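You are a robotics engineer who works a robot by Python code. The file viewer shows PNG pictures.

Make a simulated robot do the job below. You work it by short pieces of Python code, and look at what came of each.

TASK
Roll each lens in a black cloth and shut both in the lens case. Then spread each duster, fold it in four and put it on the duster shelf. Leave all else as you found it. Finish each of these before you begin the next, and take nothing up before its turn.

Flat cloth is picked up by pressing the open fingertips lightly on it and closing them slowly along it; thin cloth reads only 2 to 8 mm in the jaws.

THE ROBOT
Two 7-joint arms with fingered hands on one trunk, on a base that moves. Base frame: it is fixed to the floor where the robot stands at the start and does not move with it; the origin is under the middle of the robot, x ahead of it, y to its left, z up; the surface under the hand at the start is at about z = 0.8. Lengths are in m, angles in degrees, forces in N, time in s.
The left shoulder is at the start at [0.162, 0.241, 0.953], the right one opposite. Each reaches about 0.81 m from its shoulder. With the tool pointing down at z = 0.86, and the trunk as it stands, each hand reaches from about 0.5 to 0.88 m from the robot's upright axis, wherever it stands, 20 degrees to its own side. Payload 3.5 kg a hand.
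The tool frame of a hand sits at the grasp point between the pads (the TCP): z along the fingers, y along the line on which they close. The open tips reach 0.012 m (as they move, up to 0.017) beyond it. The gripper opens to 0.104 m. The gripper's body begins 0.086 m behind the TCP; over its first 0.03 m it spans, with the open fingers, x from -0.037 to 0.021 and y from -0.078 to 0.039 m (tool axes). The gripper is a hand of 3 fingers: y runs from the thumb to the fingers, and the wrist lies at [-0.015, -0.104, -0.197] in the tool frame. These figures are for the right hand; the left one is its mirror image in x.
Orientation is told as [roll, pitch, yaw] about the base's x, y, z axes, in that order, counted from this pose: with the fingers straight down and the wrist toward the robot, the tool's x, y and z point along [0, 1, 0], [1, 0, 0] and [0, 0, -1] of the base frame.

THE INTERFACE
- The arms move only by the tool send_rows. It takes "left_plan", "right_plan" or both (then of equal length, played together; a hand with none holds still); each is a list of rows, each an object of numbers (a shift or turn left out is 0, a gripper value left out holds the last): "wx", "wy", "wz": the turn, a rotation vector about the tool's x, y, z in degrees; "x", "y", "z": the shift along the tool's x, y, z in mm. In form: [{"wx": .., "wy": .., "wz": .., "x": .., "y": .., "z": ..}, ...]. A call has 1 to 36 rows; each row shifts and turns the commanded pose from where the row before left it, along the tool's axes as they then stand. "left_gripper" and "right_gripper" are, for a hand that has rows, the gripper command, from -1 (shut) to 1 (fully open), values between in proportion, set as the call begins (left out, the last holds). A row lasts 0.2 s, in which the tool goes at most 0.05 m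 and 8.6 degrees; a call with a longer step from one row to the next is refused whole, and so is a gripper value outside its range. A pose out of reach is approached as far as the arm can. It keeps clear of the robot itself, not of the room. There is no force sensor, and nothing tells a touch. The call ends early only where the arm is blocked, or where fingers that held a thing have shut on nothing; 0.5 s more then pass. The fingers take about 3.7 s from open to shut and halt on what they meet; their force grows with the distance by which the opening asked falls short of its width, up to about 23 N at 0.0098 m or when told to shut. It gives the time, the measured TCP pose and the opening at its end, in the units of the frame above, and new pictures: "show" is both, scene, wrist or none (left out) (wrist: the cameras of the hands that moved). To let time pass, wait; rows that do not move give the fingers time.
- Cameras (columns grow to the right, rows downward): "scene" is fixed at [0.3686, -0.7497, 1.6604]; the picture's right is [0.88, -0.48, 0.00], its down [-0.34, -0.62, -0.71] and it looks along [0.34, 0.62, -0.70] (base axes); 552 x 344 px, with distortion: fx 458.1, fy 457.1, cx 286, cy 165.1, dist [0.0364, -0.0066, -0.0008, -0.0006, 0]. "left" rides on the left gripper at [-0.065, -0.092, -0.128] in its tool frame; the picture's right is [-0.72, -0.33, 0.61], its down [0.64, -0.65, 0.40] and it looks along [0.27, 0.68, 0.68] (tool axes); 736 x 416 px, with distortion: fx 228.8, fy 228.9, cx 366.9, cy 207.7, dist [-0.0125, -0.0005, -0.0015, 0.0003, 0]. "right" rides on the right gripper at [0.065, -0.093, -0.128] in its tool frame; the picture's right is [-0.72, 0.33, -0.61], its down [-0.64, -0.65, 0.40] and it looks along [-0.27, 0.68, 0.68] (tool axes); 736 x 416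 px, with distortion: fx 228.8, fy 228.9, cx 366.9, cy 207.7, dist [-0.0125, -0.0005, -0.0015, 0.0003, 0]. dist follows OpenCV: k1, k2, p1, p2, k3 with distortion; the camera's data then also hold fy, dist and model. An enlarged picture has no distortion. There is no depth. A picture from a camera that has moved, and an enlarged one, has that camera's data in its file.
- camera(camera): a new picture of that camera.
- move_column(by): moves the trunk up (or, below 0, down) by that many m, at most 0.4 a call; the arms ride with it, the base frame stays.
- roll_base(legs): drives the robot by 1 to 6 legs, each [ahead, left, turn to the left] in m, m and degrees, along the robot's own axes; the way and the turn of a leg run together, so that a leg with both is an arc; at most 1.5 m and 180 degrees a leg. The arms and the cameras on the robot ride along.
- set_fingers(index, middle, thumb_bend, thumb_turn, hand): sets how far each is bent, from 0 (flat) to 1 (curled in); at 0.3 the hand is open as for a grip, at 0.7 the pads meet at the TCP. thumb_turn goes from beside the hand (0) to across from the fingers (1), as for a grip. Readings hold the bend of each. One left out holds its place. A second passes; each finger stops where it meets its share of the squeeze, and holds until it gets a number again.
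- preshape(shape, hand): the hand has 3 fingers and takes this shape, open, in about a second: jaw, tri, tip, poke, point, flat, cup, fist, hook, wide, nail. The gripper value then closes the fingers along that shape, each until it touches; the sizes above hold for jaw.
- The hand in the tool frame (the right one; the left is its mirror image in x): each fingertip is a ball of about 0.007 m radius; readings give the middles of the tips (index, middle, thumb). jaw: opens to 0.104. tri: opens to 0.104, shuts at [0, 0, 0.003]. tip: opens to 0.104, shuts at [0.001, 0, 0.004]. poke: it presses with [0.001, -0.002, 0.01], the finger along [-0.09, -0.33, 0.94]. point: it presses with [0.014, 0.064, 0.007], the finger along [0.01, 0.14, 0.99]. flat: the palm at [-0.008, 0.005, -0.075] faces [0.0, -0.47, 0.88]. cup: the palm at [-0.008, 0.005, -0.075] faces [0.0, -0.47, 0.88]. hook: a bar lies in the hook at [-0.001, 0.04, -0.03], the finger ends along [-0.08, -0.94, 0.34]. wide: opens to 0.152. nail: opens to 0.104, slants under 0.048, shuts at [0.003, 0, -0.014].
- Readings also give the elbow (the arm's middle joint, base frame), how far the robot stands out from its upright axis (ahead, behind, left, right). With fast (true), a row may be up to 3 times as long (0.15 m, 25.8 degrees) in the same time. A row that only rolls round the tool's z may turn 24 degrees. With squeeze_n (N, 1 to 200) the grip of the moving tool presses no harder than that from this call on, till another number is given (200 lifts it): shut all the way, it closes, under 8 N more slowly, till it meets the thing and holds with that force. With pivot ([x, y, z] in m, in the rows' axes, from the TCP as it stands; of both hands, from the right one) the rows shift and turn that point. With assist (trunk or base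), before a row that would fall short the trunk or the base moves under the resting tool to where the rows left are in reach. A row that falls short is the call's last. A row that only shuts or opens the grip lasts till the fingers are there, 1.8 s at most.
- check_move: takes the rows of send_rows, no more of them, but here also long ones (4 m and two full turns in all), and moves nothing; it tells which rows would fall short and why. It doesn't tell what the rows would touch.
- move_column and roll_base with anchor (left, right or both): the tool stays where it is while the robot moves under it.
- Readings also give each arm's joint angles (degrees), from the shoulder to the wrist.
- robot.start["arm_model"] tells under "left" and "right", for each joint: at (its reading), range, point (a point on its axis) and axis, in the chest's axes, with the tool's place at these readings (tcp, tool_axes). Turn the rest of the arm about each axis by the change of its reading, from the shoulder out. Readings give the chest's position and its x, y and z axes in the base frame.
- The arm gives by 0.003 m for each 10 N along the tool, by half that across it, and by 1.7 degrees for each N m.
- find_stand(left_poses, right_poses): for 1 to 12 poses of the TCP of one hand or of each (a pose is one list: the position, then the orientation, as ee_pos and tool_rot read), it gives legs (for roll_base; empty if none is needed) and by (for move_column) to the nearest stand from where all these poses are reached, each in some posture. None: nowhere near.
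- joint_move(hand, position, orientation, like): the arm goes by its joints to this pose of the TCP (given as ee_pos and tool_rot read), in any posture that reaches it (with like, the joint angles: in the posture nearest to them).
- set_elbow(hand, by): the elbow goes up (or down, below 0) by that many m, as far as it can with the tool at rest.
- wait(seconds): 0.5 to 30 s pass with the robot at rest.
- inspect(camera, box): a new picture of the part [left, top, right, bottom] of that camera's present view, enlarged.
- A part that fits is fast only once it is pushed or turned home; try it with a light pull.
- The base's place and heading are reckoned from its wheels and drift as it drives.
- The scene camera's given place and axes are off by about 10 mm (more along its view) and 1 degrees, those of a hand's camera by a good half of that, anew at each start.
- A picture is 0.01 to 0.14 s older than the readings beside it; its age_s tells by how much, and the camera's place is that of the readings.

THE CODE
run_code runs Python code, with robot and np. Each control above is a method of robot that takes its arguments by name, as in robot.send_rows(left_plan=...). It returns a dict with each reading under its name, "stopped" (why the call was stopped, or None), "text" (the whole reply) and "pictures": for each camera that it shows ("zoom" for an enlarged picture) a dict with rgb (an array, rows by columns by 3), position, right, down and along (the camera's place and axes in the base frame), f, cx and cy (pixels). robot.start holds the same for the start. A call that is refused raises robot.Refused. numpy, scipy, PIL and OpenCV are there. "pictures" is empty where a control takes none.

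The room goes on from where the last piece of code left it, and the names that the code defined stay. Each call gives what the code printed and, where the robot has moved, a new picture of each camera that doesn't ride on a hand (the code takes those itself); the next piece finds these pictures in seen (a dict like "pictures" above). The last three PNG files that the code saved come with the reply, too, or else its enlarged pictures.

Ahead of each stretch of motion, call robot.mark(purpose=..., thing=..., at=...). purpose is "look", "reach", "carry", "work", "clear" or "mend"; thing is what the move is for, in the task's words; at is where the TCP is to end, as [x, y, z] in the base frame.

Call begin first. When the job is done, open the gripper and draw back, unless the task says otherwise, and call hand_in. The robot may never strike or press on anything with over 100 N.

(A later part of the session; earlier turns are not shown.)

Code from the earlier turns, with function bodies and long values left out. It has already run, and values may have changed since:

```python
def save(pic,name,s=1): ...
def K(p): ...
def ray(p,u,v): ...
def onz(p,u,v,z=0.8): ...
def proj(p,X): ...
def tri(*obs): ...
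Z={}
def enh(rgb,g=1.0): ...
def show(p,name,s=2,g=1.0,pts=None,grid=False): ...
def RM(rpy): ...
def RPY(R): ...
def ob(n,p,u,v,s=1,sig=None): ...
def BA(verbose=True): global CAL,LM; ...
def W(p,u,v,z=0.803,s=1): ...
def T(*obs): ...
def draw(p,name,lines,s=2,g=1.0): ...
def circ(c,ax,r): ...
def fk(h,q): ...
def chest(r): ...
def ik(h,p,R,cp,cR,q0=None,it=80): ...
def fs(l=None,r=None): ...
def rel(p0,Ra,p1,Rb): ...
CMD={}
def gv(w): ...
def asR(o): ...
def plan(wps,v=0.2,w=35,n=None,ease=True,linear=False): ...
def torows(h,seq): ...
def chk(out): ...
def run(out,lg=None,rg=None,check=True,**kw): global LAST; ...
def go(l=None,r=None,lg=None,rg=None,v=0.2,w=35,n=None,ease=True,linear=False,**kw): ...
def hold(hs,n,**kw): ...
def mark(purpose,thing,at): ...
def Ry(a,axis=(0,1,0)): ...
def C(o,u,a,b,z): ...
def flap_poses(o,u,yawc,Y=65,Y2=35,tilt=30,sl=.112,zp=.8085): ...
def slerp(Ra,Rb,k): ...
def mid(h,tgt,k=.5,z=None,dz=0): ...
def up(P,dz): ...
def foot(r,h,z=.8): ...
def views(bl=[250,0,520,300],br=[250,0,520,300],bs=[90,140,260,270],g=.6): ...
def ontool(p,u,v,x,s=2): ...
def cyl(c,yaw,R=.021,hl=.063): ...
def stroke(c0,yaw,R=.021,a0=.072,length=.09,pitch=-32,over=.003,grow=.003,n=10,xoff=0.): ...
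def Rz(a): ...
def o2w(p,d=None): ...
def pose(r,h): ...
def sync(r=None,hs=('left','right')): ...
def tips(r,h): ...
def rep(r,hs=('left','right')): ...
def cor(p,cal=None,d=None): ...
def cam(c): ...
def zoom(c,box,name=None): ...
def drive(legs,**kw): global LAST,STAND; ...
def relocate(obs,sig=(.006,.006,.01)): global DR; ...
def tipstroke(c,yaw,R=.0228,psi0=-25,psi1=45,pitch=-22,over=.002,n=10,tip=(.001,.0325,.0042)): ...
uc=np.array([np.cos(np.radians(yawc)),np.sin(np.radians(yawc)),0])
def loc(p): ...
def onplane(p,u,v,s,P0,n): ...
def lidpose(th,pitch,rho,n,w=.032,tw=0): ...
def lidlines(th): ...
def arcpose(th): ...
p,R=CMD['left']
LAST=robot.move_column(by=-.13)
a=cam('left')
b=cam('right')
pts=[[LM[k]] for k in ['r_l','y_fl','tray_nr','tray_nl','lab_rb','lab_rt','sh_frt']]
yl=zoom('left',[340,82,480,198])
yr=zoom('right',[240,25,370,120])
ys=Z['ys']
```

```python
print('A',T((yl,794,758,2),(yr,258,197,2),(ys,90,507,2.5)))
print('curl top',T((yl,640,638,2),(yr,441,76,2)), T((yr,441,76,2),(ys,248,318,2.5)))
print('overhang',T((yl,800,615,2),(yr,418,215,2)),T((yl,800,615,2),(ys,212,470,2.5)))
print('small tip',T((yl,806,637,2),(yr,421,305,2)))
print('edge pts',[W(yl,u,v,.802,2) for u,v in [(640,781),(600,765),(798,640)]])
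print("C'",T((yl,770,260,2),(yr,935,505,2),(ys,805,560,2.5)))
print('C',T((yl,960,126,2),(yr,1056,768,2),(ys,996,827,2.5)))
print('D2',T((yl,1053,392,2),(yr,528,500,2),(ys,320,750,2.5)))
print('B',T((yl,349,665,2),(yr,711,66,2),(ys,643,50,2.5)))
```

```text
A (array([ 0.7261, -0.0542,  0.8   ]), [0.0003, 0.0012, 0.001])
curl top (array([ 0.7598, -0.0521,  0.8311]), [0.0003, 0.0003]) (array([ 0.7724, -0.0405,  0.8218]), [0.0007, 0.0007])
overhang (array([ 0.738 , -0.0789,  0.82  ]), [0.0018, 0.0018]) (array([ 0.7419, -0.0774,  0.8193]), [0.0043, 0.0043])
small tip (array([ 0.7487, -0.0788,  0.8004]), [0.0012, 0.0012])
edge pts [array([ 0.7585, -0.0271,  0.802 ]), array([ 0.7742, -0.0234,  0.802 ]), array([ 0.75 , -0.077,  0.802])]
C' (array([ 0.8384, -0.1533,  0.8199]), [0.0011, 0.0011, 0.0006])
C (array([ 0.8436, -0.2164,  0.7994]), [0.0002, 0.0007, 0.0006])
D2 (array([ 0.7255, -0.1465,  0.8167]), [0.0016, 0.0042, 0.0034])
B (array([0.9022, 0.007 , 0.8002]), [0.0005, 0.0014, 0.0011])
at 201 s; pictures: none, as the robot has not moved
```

```python
A=np.array([.7261,-.055,0]);e1=np.array([np.cos(np.radians(41)),np.sin(np.radians(41)),0]);e2=np.array([e1[1],-e1[0],0])
wA=.024
pA=A+e1*(.005+wA/2+.007)+e2*.012;pA[2]=.8108;RA=RM([0,0,39])
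mark('reach','yellow duster',pA)
LAST=robot.move_column(by=-.05);sync();rep(LAST)
t=(pA+[-.004,.004,.04],RA)
print(chk({'left':[t,(pA,RA)]}))
go(l=[mid('left',t,.6,z=.885),t],lg=gv(wA),v=.2,w=35)
a=zoom('left',[300,130,540,330]);draw(a,'a.png',foot(LAST,'left',.802)+[[pA+RA@np.array(x)] for x in LAST['left_fingertips']],2,.8)
b=zoom('right',[200,0,400,150]);draw(b,'b.png',[[pA+RA@np.array(x)] for x in LAST['left_fingertips']],2,.8)
```

```text
left [0.5682 0.0126 0.9021] [  0.   -5.  -10.2] err [0. 0. 0.] [0. 0. 0.] w 0.0431 tips [[-0.0065, 0.0287, 0.0046], [0.0108, 0.029, 0.0039], [-0.0002, -0.0296, 0.0024]] q [51.6, 26.3, -33.1, 126.9, 26.7, -103.5, 37.5]
right [ 0.5298 -0.4338  0.9104] [ 0.1  0.2 18.3] err [0. 0. 0.] [0. 0. 0.] w 0.0217 tips [[0.0063, 0.0173, 0.0044], [-0.0112, 0.0176, 0.0043], [0.0, -0.0185, 0.0025]] q [53.5, 75.5, -35.4, 127.7, -112.2, 69.3, -150.5]
t 202.4 stopped None chest [0.1261, -0.1286, 1.1114] base [0.0479, -0.1321, -0.6]
['every row is in reach']
left [ 0.7497 -0.0434  0.8511] [ 0.2 -0.3 39. ] err [1.6 0.9 0.3] [ 0.3 -0.1  0. ] w 0.0226 tips [[-0.0059, 0.0184, 0.005], [0.0107, 0.0189, 0.0028], [-0.0003, -0.019, 0.0025]] q [80.9, -5.1, -50.9, 47.1, 9.1, -92.4, 73.9]
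t 204.9 stopped None chest [0.1273, -0.1286, 1.11] base [0.048, -0.1321, -0.6]
at 205 s; pictures: scene, a.png, b.png
```

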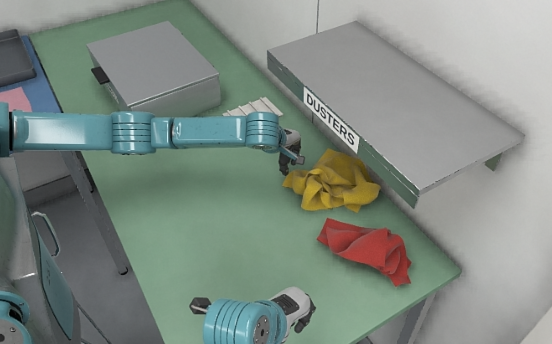

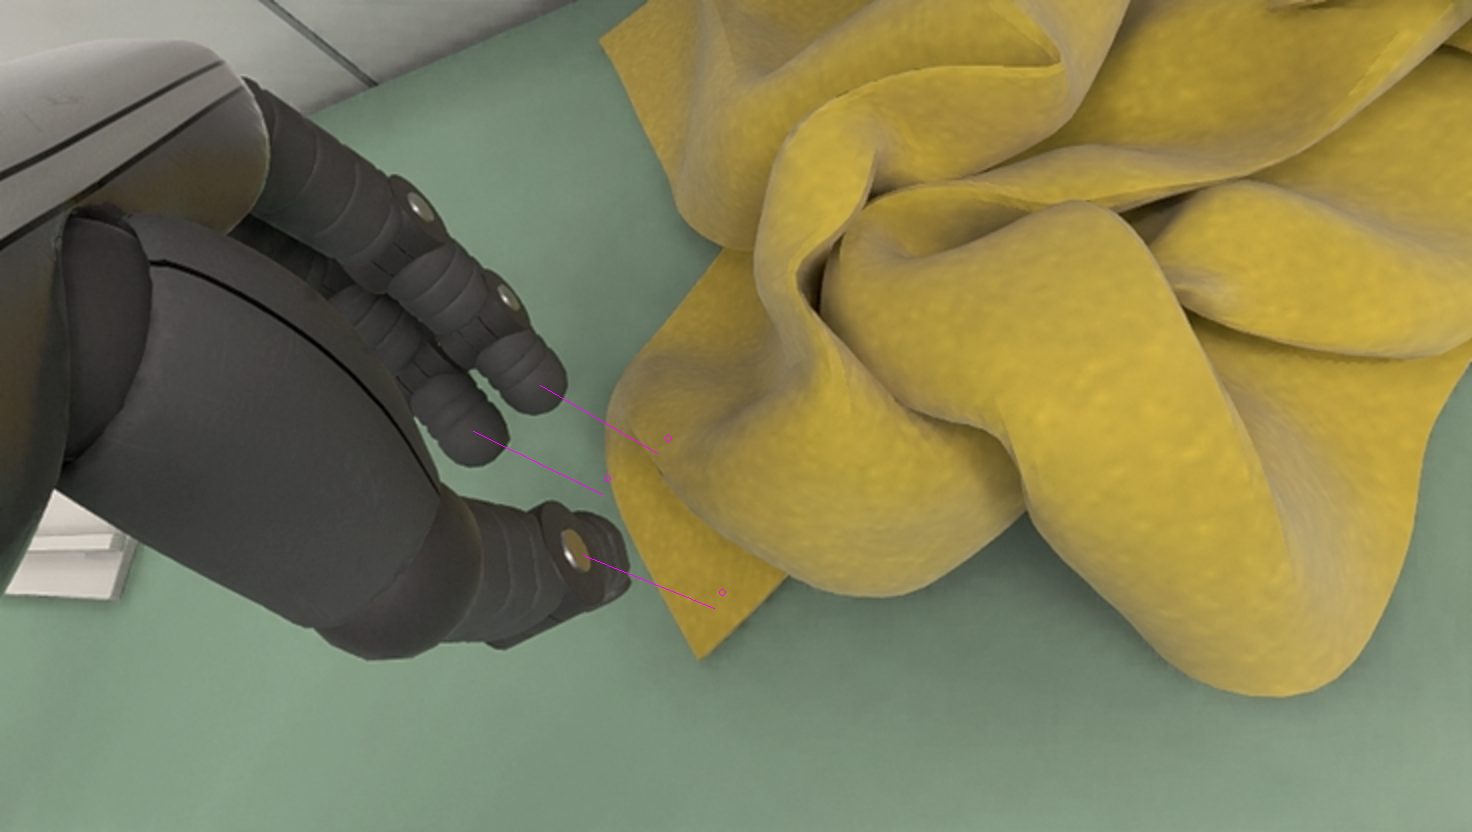

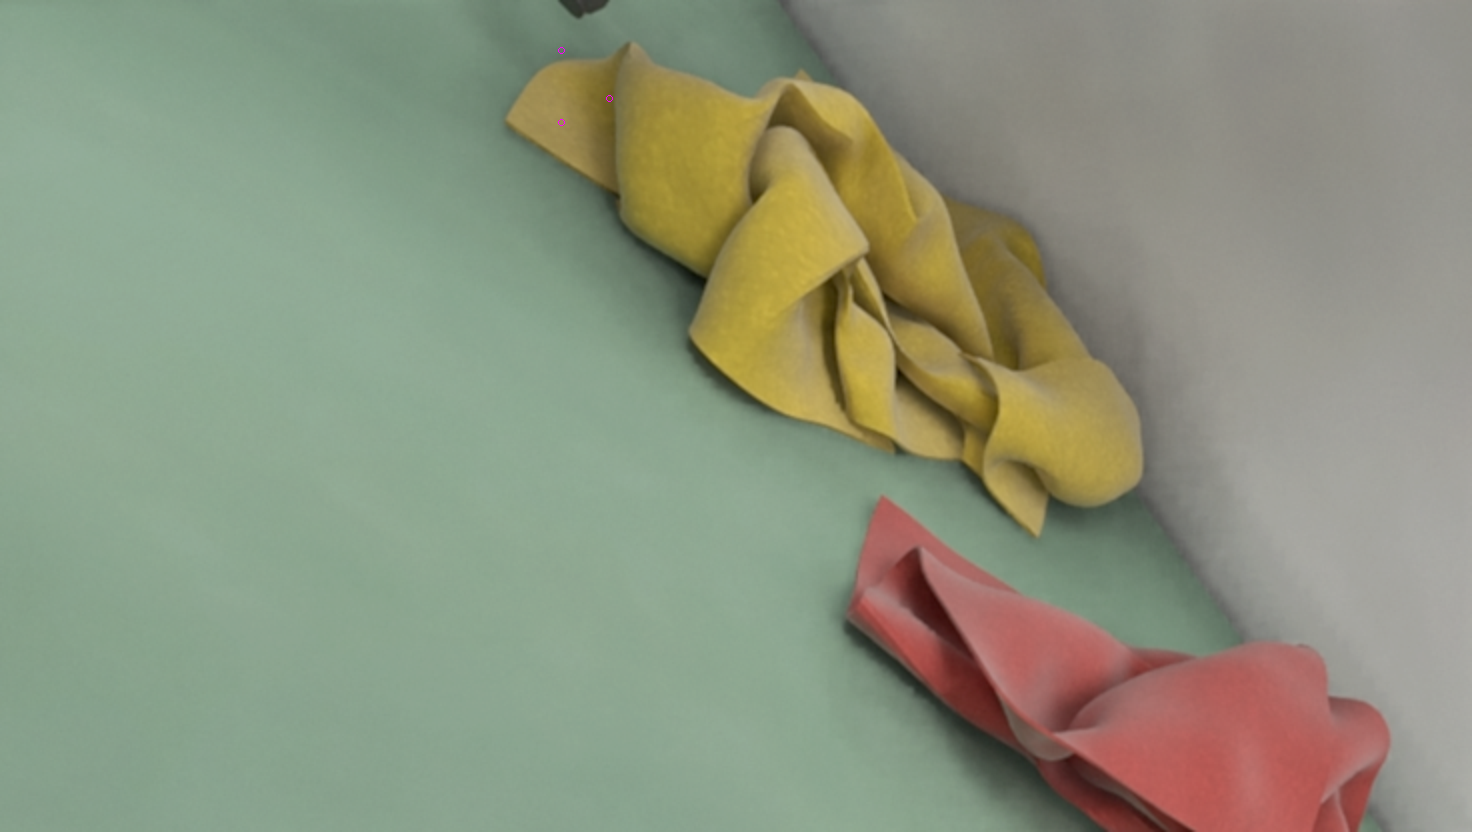

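```python
pA=A+e1*(.004+wA/2+.007)+e2*.009;pA[2]=.8106
go(l=[(pA-e2*.008+[0,0,.02],RA),(pA-e2*.004+[0,0,.007],RA),(pA,RA)],v=.05)
a=zoom('left',[300,130,540,330]);show(a,'a.png',2,.8)
b=zoom('right',[200,0,400,150]);show(b,'b.png',2,.8)
```

```text
left [ 0.7503 -0.045   0.813 ] [ 0.1 -0.4 38.9] err [1.  1.7 2.4] [ 0.3 -0.2 -0.1] w 0.0226 tips [[-0.0059, 0.0184, 0.005], [0.0107, 0.0189, 0.0028], [-0.0003, -0.019, 0.0025]] q [82.5, -4.0, -64.8, 42.0, 20.4, -85.3, 80.7]
t 206.5 stopped None chest [0.1259, -0.1286, 1.1111] base [0.048, -0.1321, -0.6]
at 207 s; pictures: scene, a.png, b.png
```

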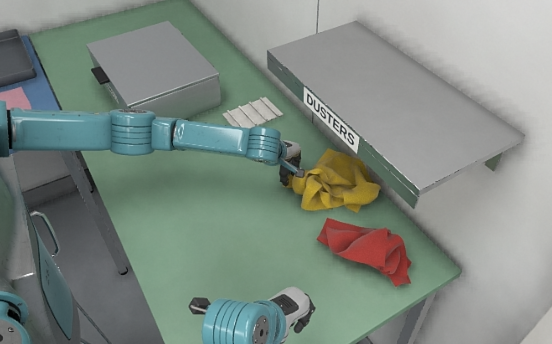

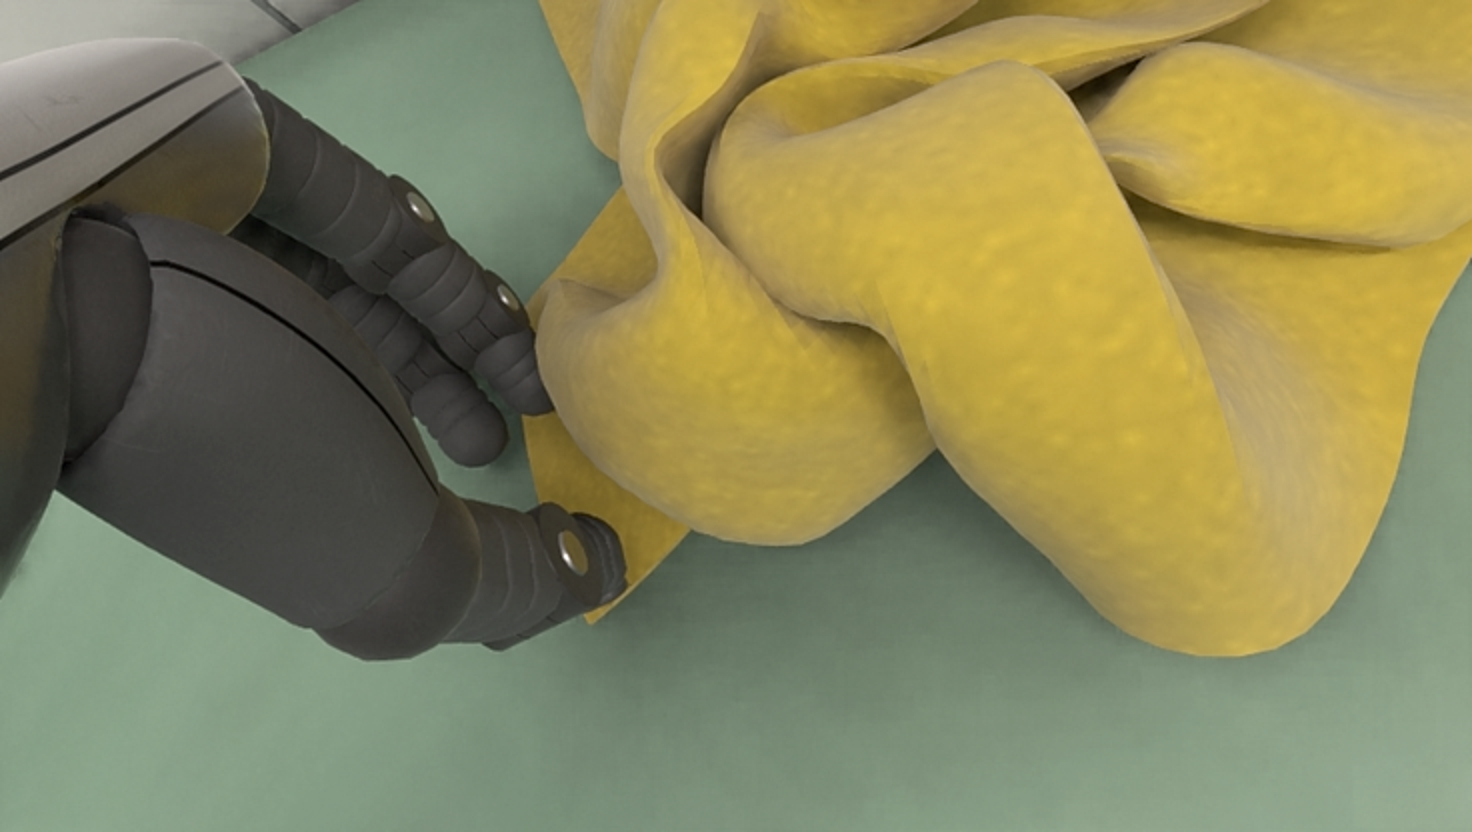

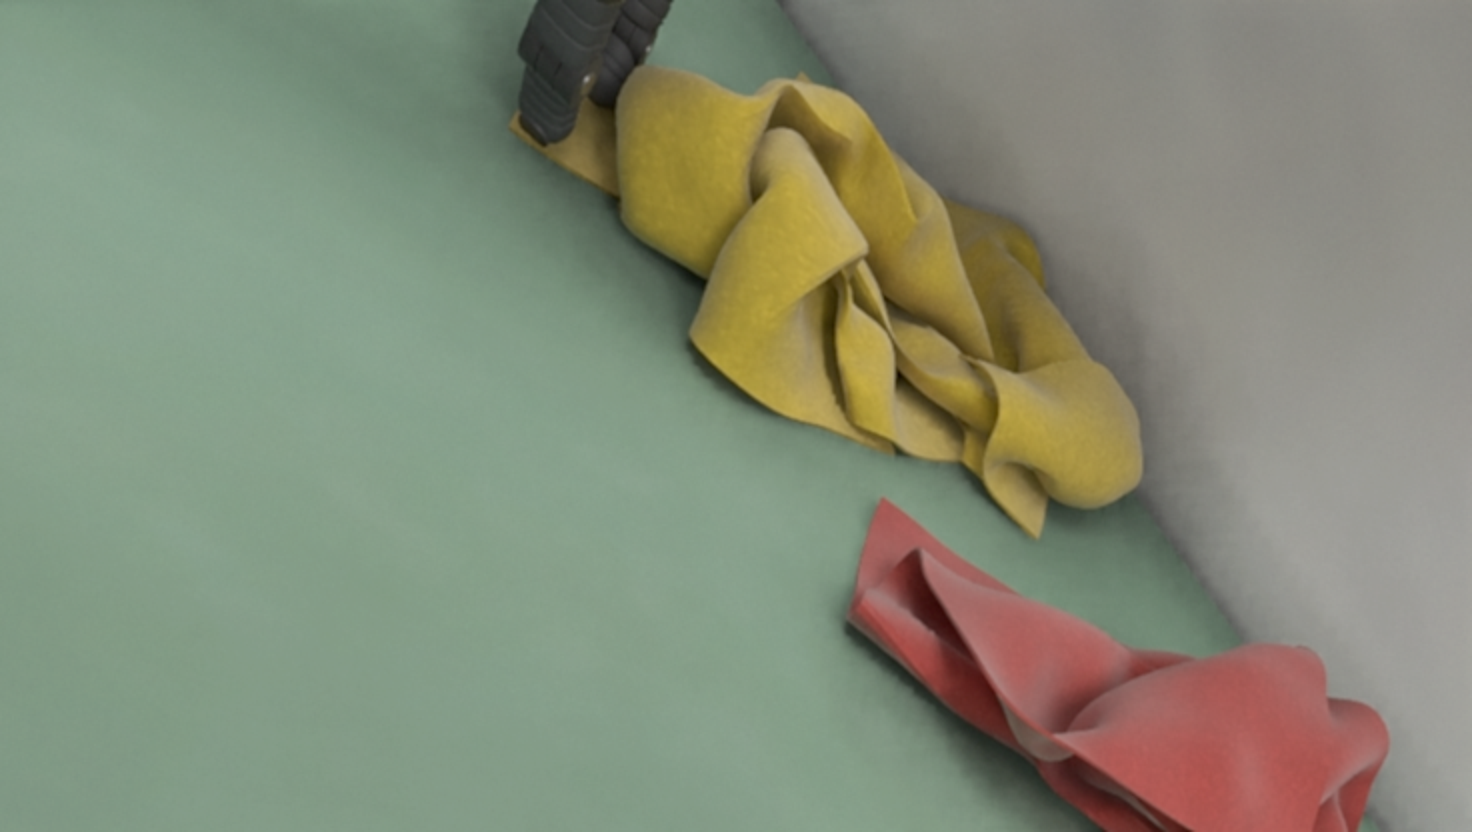

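```python
print(CMD['left'][0], RPY(CMD['left'][1]))
rep(LAST)
V=views([250,100,550,330],[150,60,600,350],[250,120,450,310],0.8)
```

```text
[ 0.7494 -0.0467  0.8106] [ 0.  0. 39.]
left [ 0.7503 -0.045   0.813 ] [ 0.1 -0.4 38.9] err [1.  1.7 2.4] [ 0.3 -0.2 -0.1] w 0.0226 tips [[-0.0059, 0.0184, 0.005], [0.0107, 0.0189, 0.0028], [-0.0003, -0.019, 0.0025]] q [82.5, -4.0, -64.8, 42.0, 20.4, -85.3, 80.7]
right [ 0.5296 -0.4338  0.9099] [ 0.1  0.3 18.3] err [-0.2 -0.  -0.5] [-0.   0.1 -0. ] w 0.0217 tips [[0.0063, 0.0173, 0.0044], [-0.0112, 0.0176, 0.0043], [0.0, -0.0185, 0.0025]] q [53.6, 75.5, -35.5, 127.7, -112.2, 69.3, -150.4]
t 206.5 stopped None chest [0.1259, -0.1286, 1.1111] base [0.048, -0.1321, -0.6]
at 207 s; pictures: a.png, b.png, c.png
```

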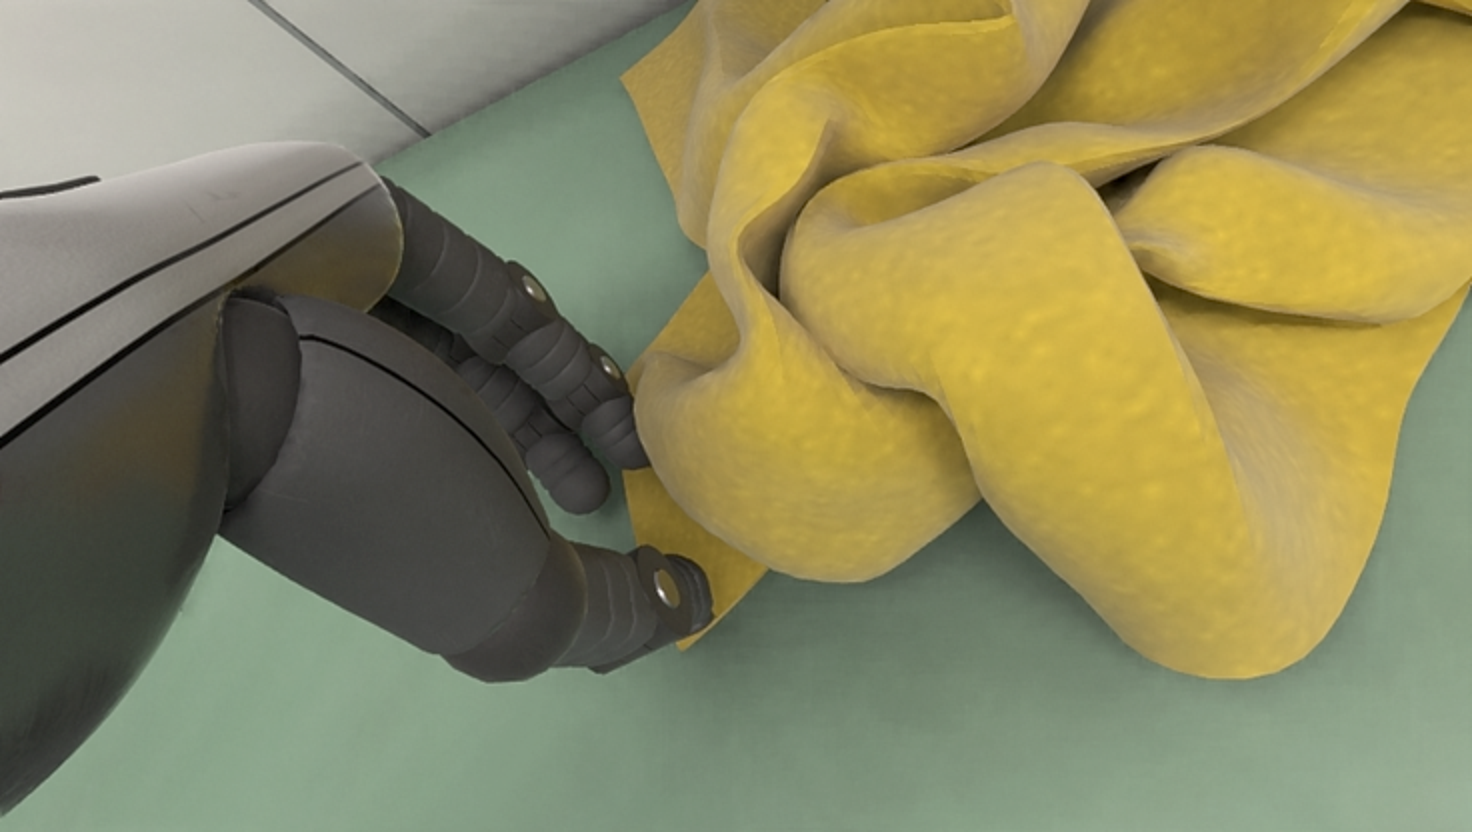

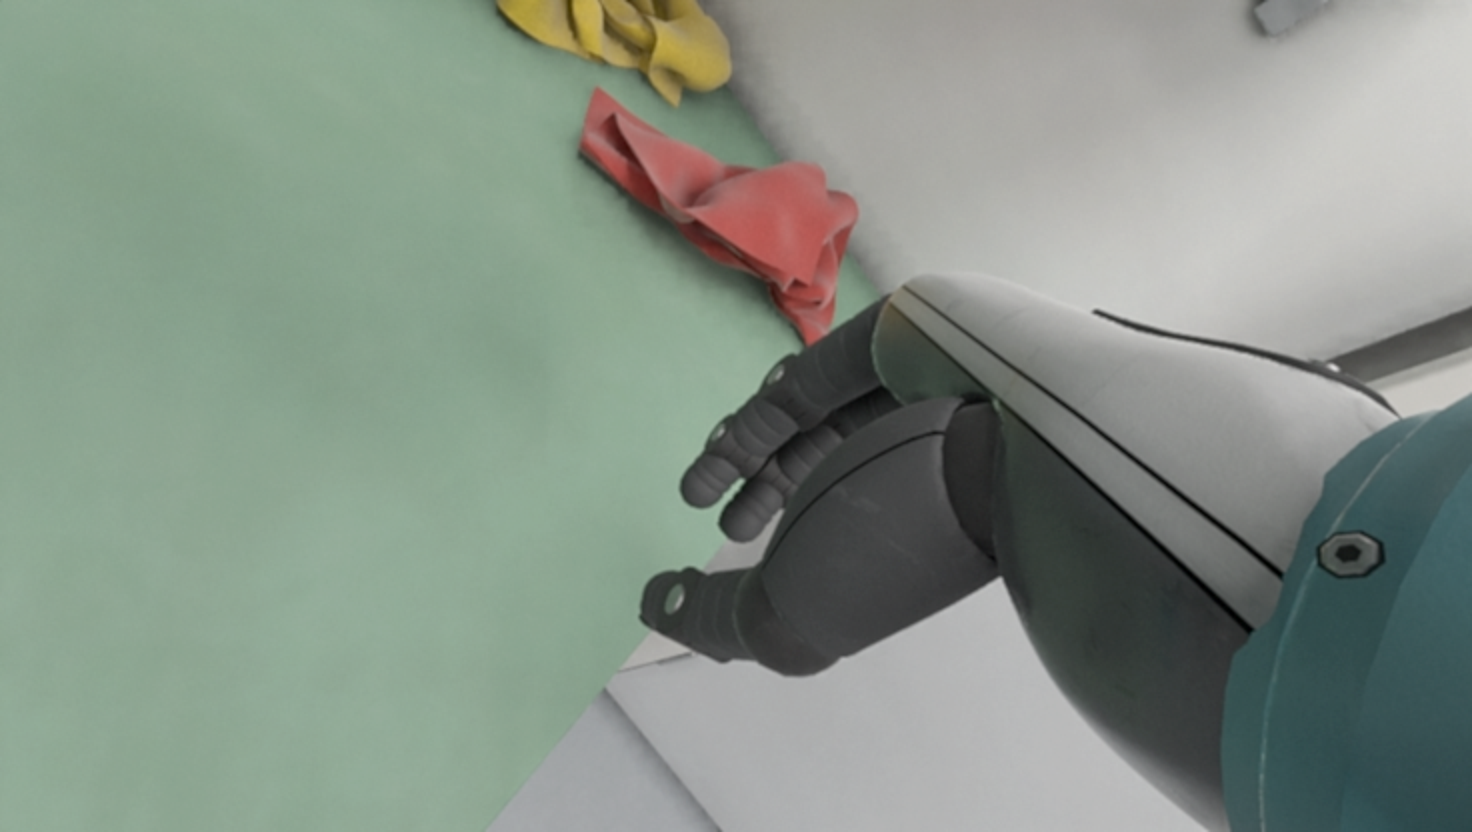

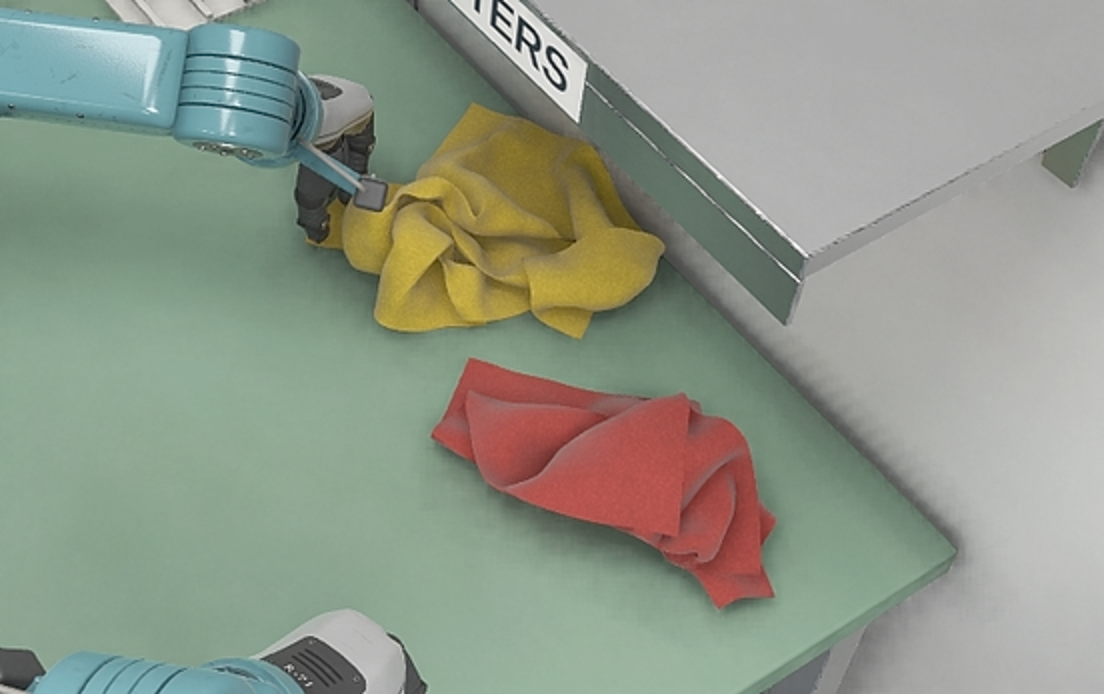

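```python
p0,R0=CMD['left']
ey=R0[:,1]
mark('reach','yellow duster',p0+ey*0.007)
rows=[(p0+ey*0.007*k/5+np.array([0,0,0.0006*k/5]),R0) for k in range(1,6)]
rows+= [rows[-1]]*2
run({'left':rows},lg=-1,squeeze_n=16)
V=views([250,100,550,330],None,[250,120,450,310],0.8)
```

```text
left [ 0.7567 -0.0416  0.8137] [-0.  -0.4 38.9] err [1.9 0.7 2.5] [ 0.1 -0.4 38.9] w 0.0 tips [[-0.004, 0.0047, 0.0049], [0.0101, -0.0034, 0.0025], [0.0023, -0.0066, 0.0028]] q [85.7, -3.6, -71.7, 39.6, 27.6, -82.6, 82.3]
t 208.3 stopped None chest [0.1266, -0.1288, 1.1104] base [0.048, -0.1321, -0.6]
at 208 s; pictures: scene, a.png, c.png
```

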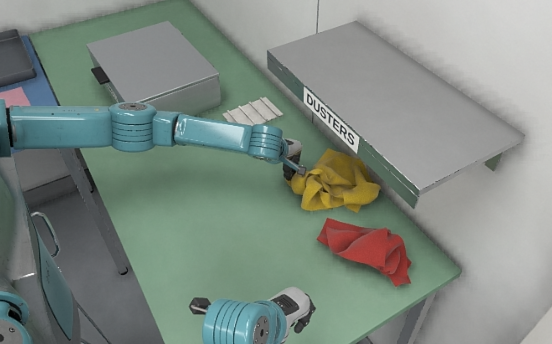

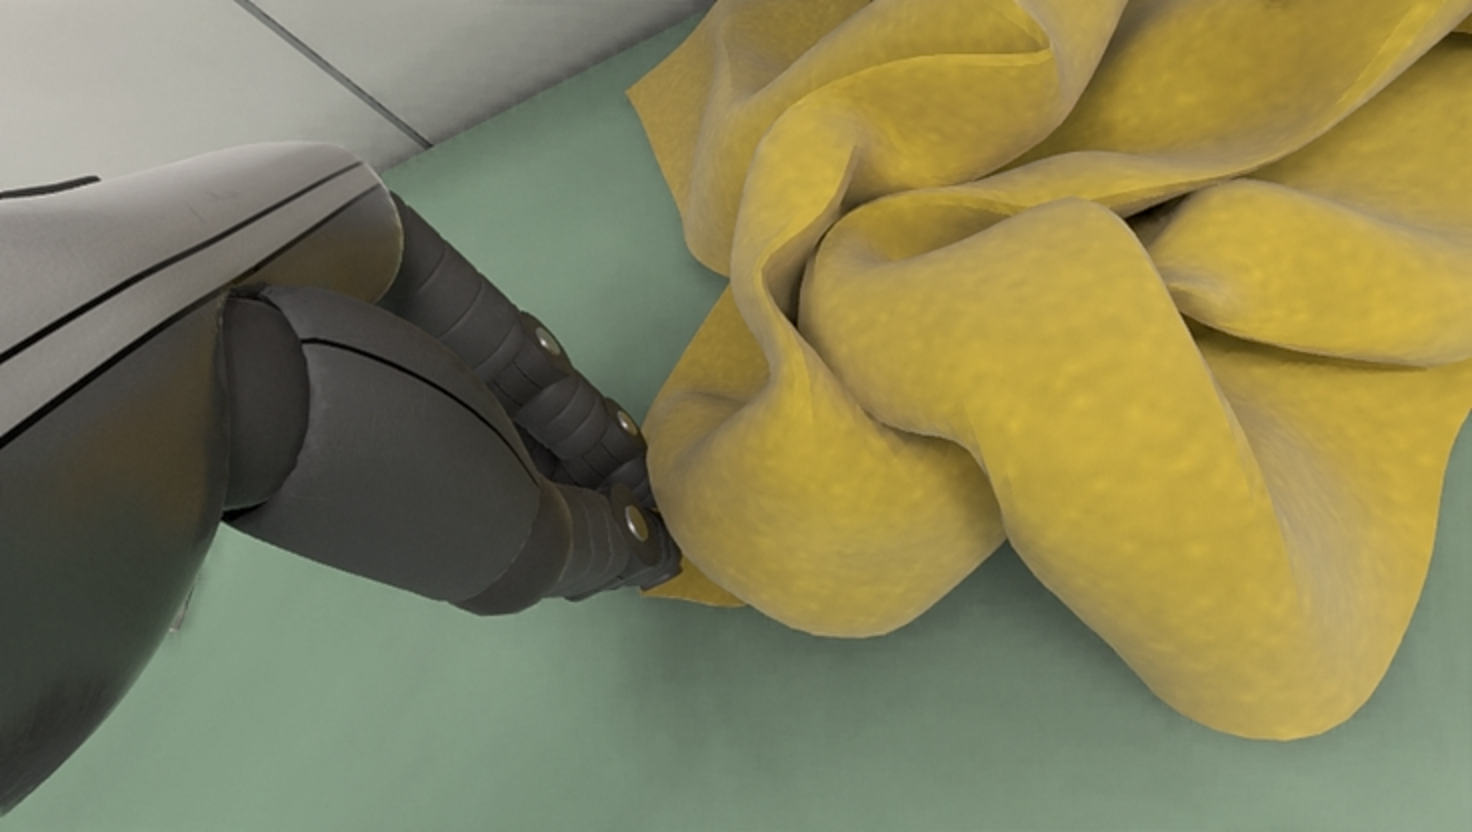

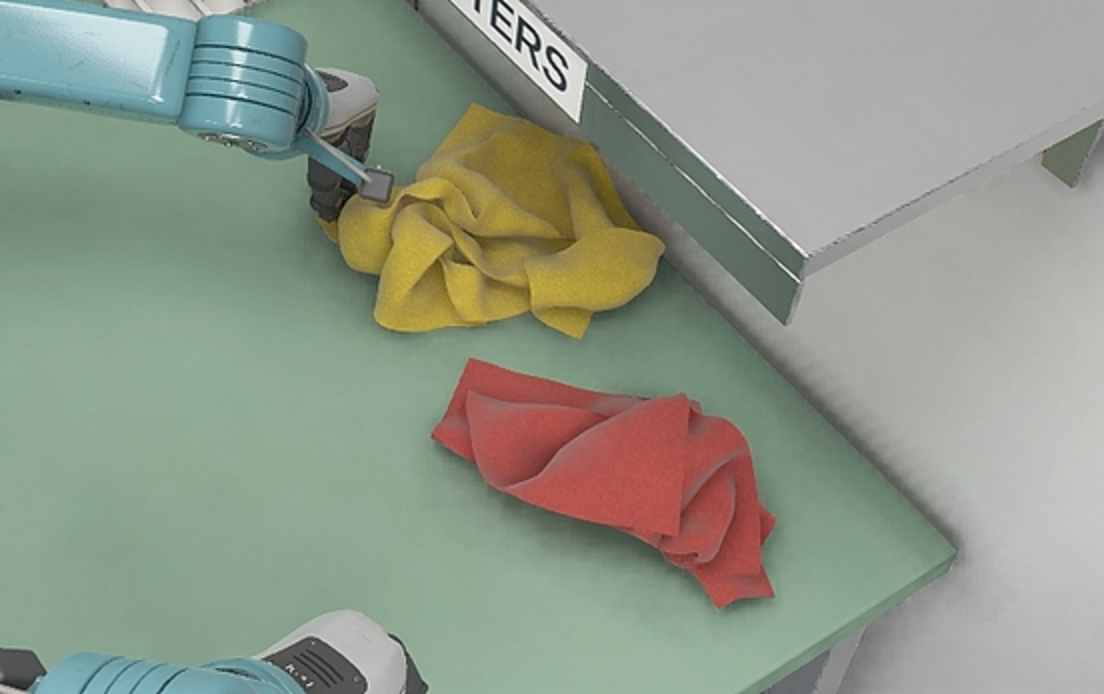

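```python
mark('work','yellow duster',[0.60,0.04,0.90])
p0,R0=CMD['left']
go(l=[(p0+np.array([-0.012,0.008,0.02]),R0),([0.68,0.0,0.86],[0,0,25]),([0.60,0.04,0.90],[0,0,10])],v=0.14)
V=views([200,0,736,416],[100,0,500,230],[200,110,430,290],0.8)
```

```text
left [0.6008 0.0411 0.8997] [-0.1 -0.1 48.8] err [ 0.8  1.1 -0.3] [-0.  -0.1 38.8] w 0.0 tips [[-0.004, 0.0047, 0.0049], [0.0115, -0.0033, 0.0024], [0.0008, -0.0056, 0.0021]] q [98.3, 29.6, -87.0, 105.3, 54.4, -111.4, 117.4]
t 211.1 stopped None chest [0.1265, -0.1287, 1.1117] base [0.048, -0.1321, -0.6]
at 211 s; pictures: scene, a.png, b.png, c.png
```

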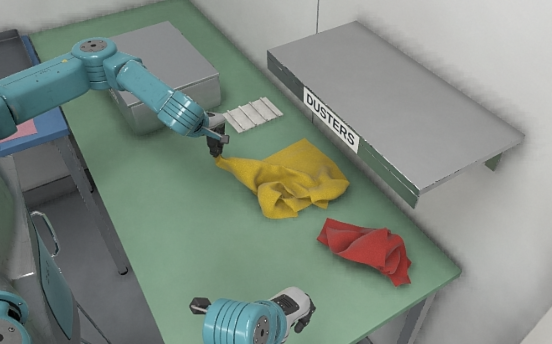

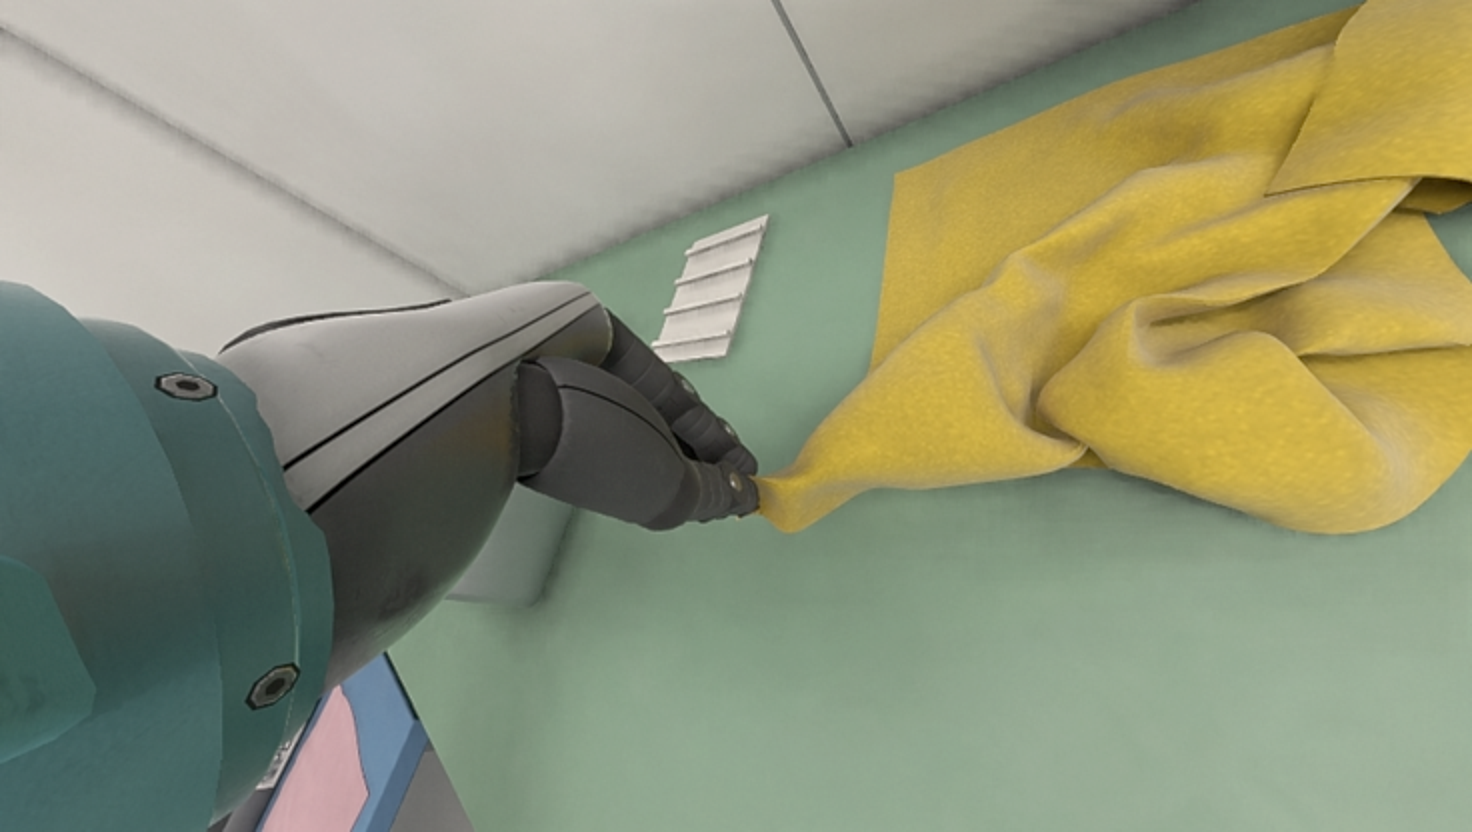

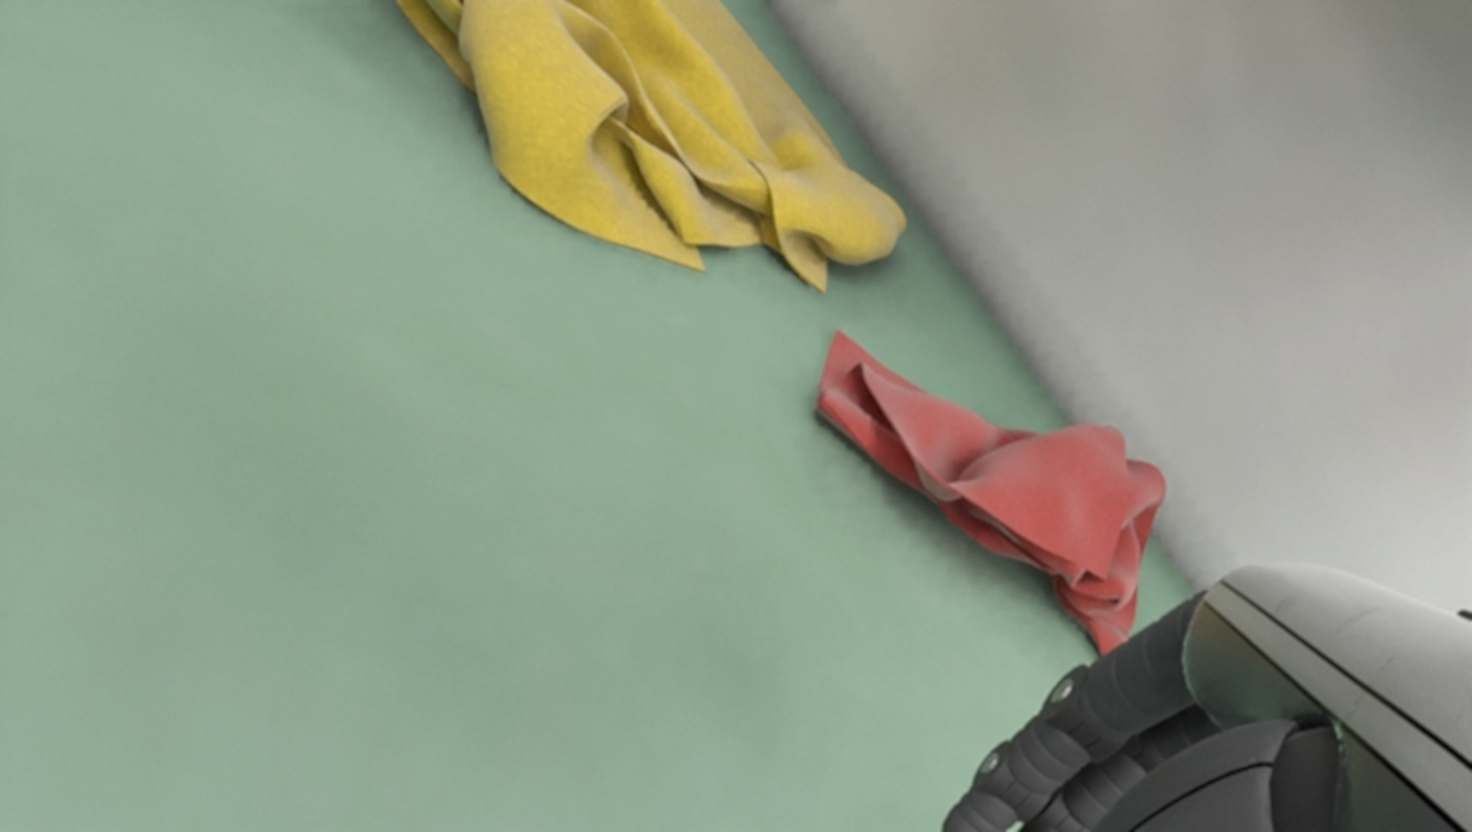

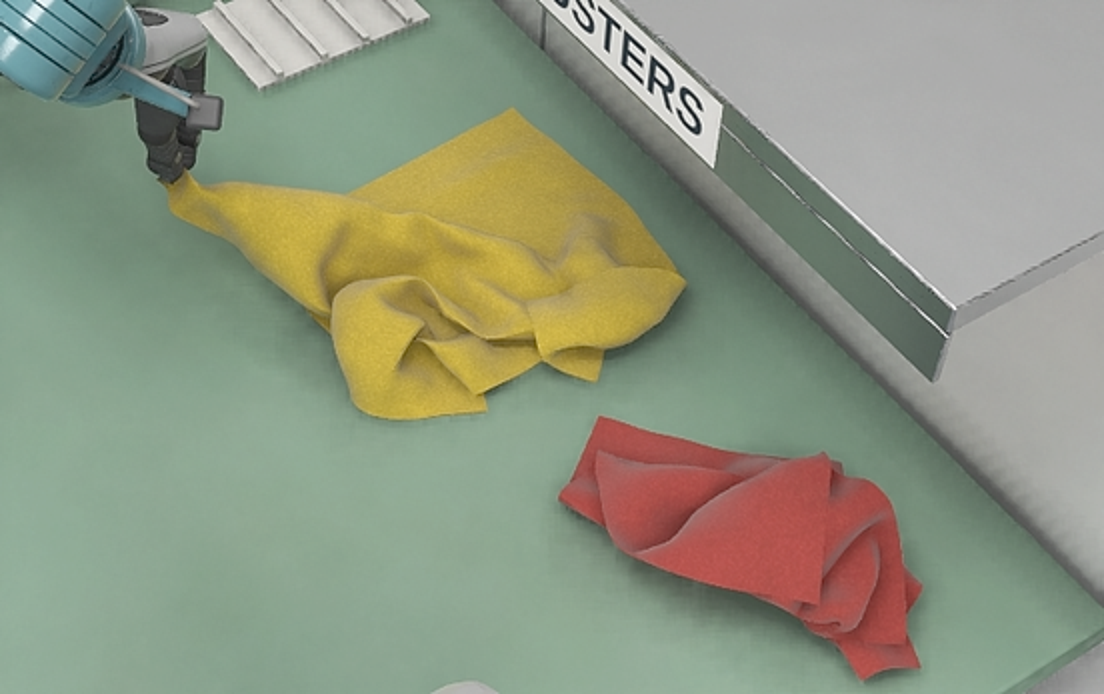

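```python
R0=np.array([[0,1,0],[1,0,0],[0,0,-1.]])
print(RPY(CMD['left'][1])); rep(LAST)
```

```text
[ 0.  0. 49.]
left [0.6008 0.0411 0.8997] [-0.1 -0.1 48.8] err [ 0.8  1.1 -0.3] [ 0.  -0.1 -0.2] w 0.0 tips [[-0.004, 0.0047, 0.0049], [0.0115, -0.0033, 0.0024], [0.0008, -0.0056, 0.0021]] q [98.3, 29.6, -87.0, 105.3, 54.4, -111.4, 117.4]
right [ 0.5302 -0.4338  0.9095] [ 0.1  0.3 18.3] err [ 0.4  0.  -0.9] [-0.   0.1 -0. ] w 0.0217 tips [[0.0063, 0.0173, 0.0044], [-0.0112, 0.0176, 0.0043], [0.0, -0.0185, 0.0025]] q [53.5, 75.5, -35.6, 127.7, -112.2, 69.2, -150.4]
t 211.1 stopped None chest [0.1265, -0.1287, 1.1117] base [0.048, -0.1321, -0.6]
at 211 s; pictures: none, as the robot has not moved
```

```python
S=V['scene'];Rr=V['right'];Lf=V['left']
print('D',T((S,485,412,2),(Rr,704,269,2)),W(S,485,412,0.802,2),W(Rr,704,269,0.802,2))
print('B',T((S,513,107,2),(Lf,895,174,2)),W(S,513,107,0.802,2),W(Lf,895,174,0.802,2))
print('C',T((S,537,305,2),(Lf,1267,194,2),(Rr,752,162,2)))
print('pleat',T((S,597,380,2),(Rr,825,292,2)),T((S,475,395,2),(Rr,688,244,2)))
for uv in [(400,420),(360,405),(345,375),(335,335),(310,312)]: print(uv,W(S,*uv,0.803,2))
V2=views([450,60,736,300],[180,0,360,100],[240,140,360,215],0.8)
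```

```text
D (array([ 0.7116, -0.1587,  0.8018]), [0.0008, 0.0008]) [ 0.7116 -0.1597  0.802 ] [ 0.7115 -0.1579  0.802 ]
B (array([0.8704, 0.0763, 0.7973]), [0.0, 0.0]) [0.8678 0.0719 0.802 ] [0.8646 0.0732 0.802 ]
C (array([ 0.7797, -0.1032,  0.8101]), [0.0029, 0.0023, 0.0032])
pleat (array([ 0.7867, -0.1691,  0.7985]), [0.0005, 0.0005]) (array([ 0.7128, -0.1444,  0.8017]), [0.0006, 0.0006])
(400, 420) [ 0.6628 -0.1404  0.803 ]
(360, 405) [ 0.6467 -0.1182  0.803 ]
(345, 375) [ 0.6493 -0.0925  0.803 ]
(335, 335) [ 0.6585 -0.06    0.803 ]
(310, 312) [ 0.653  -0.0346  0.803 ]
at 211 s; pictures: a.png, b.png, c.png
```

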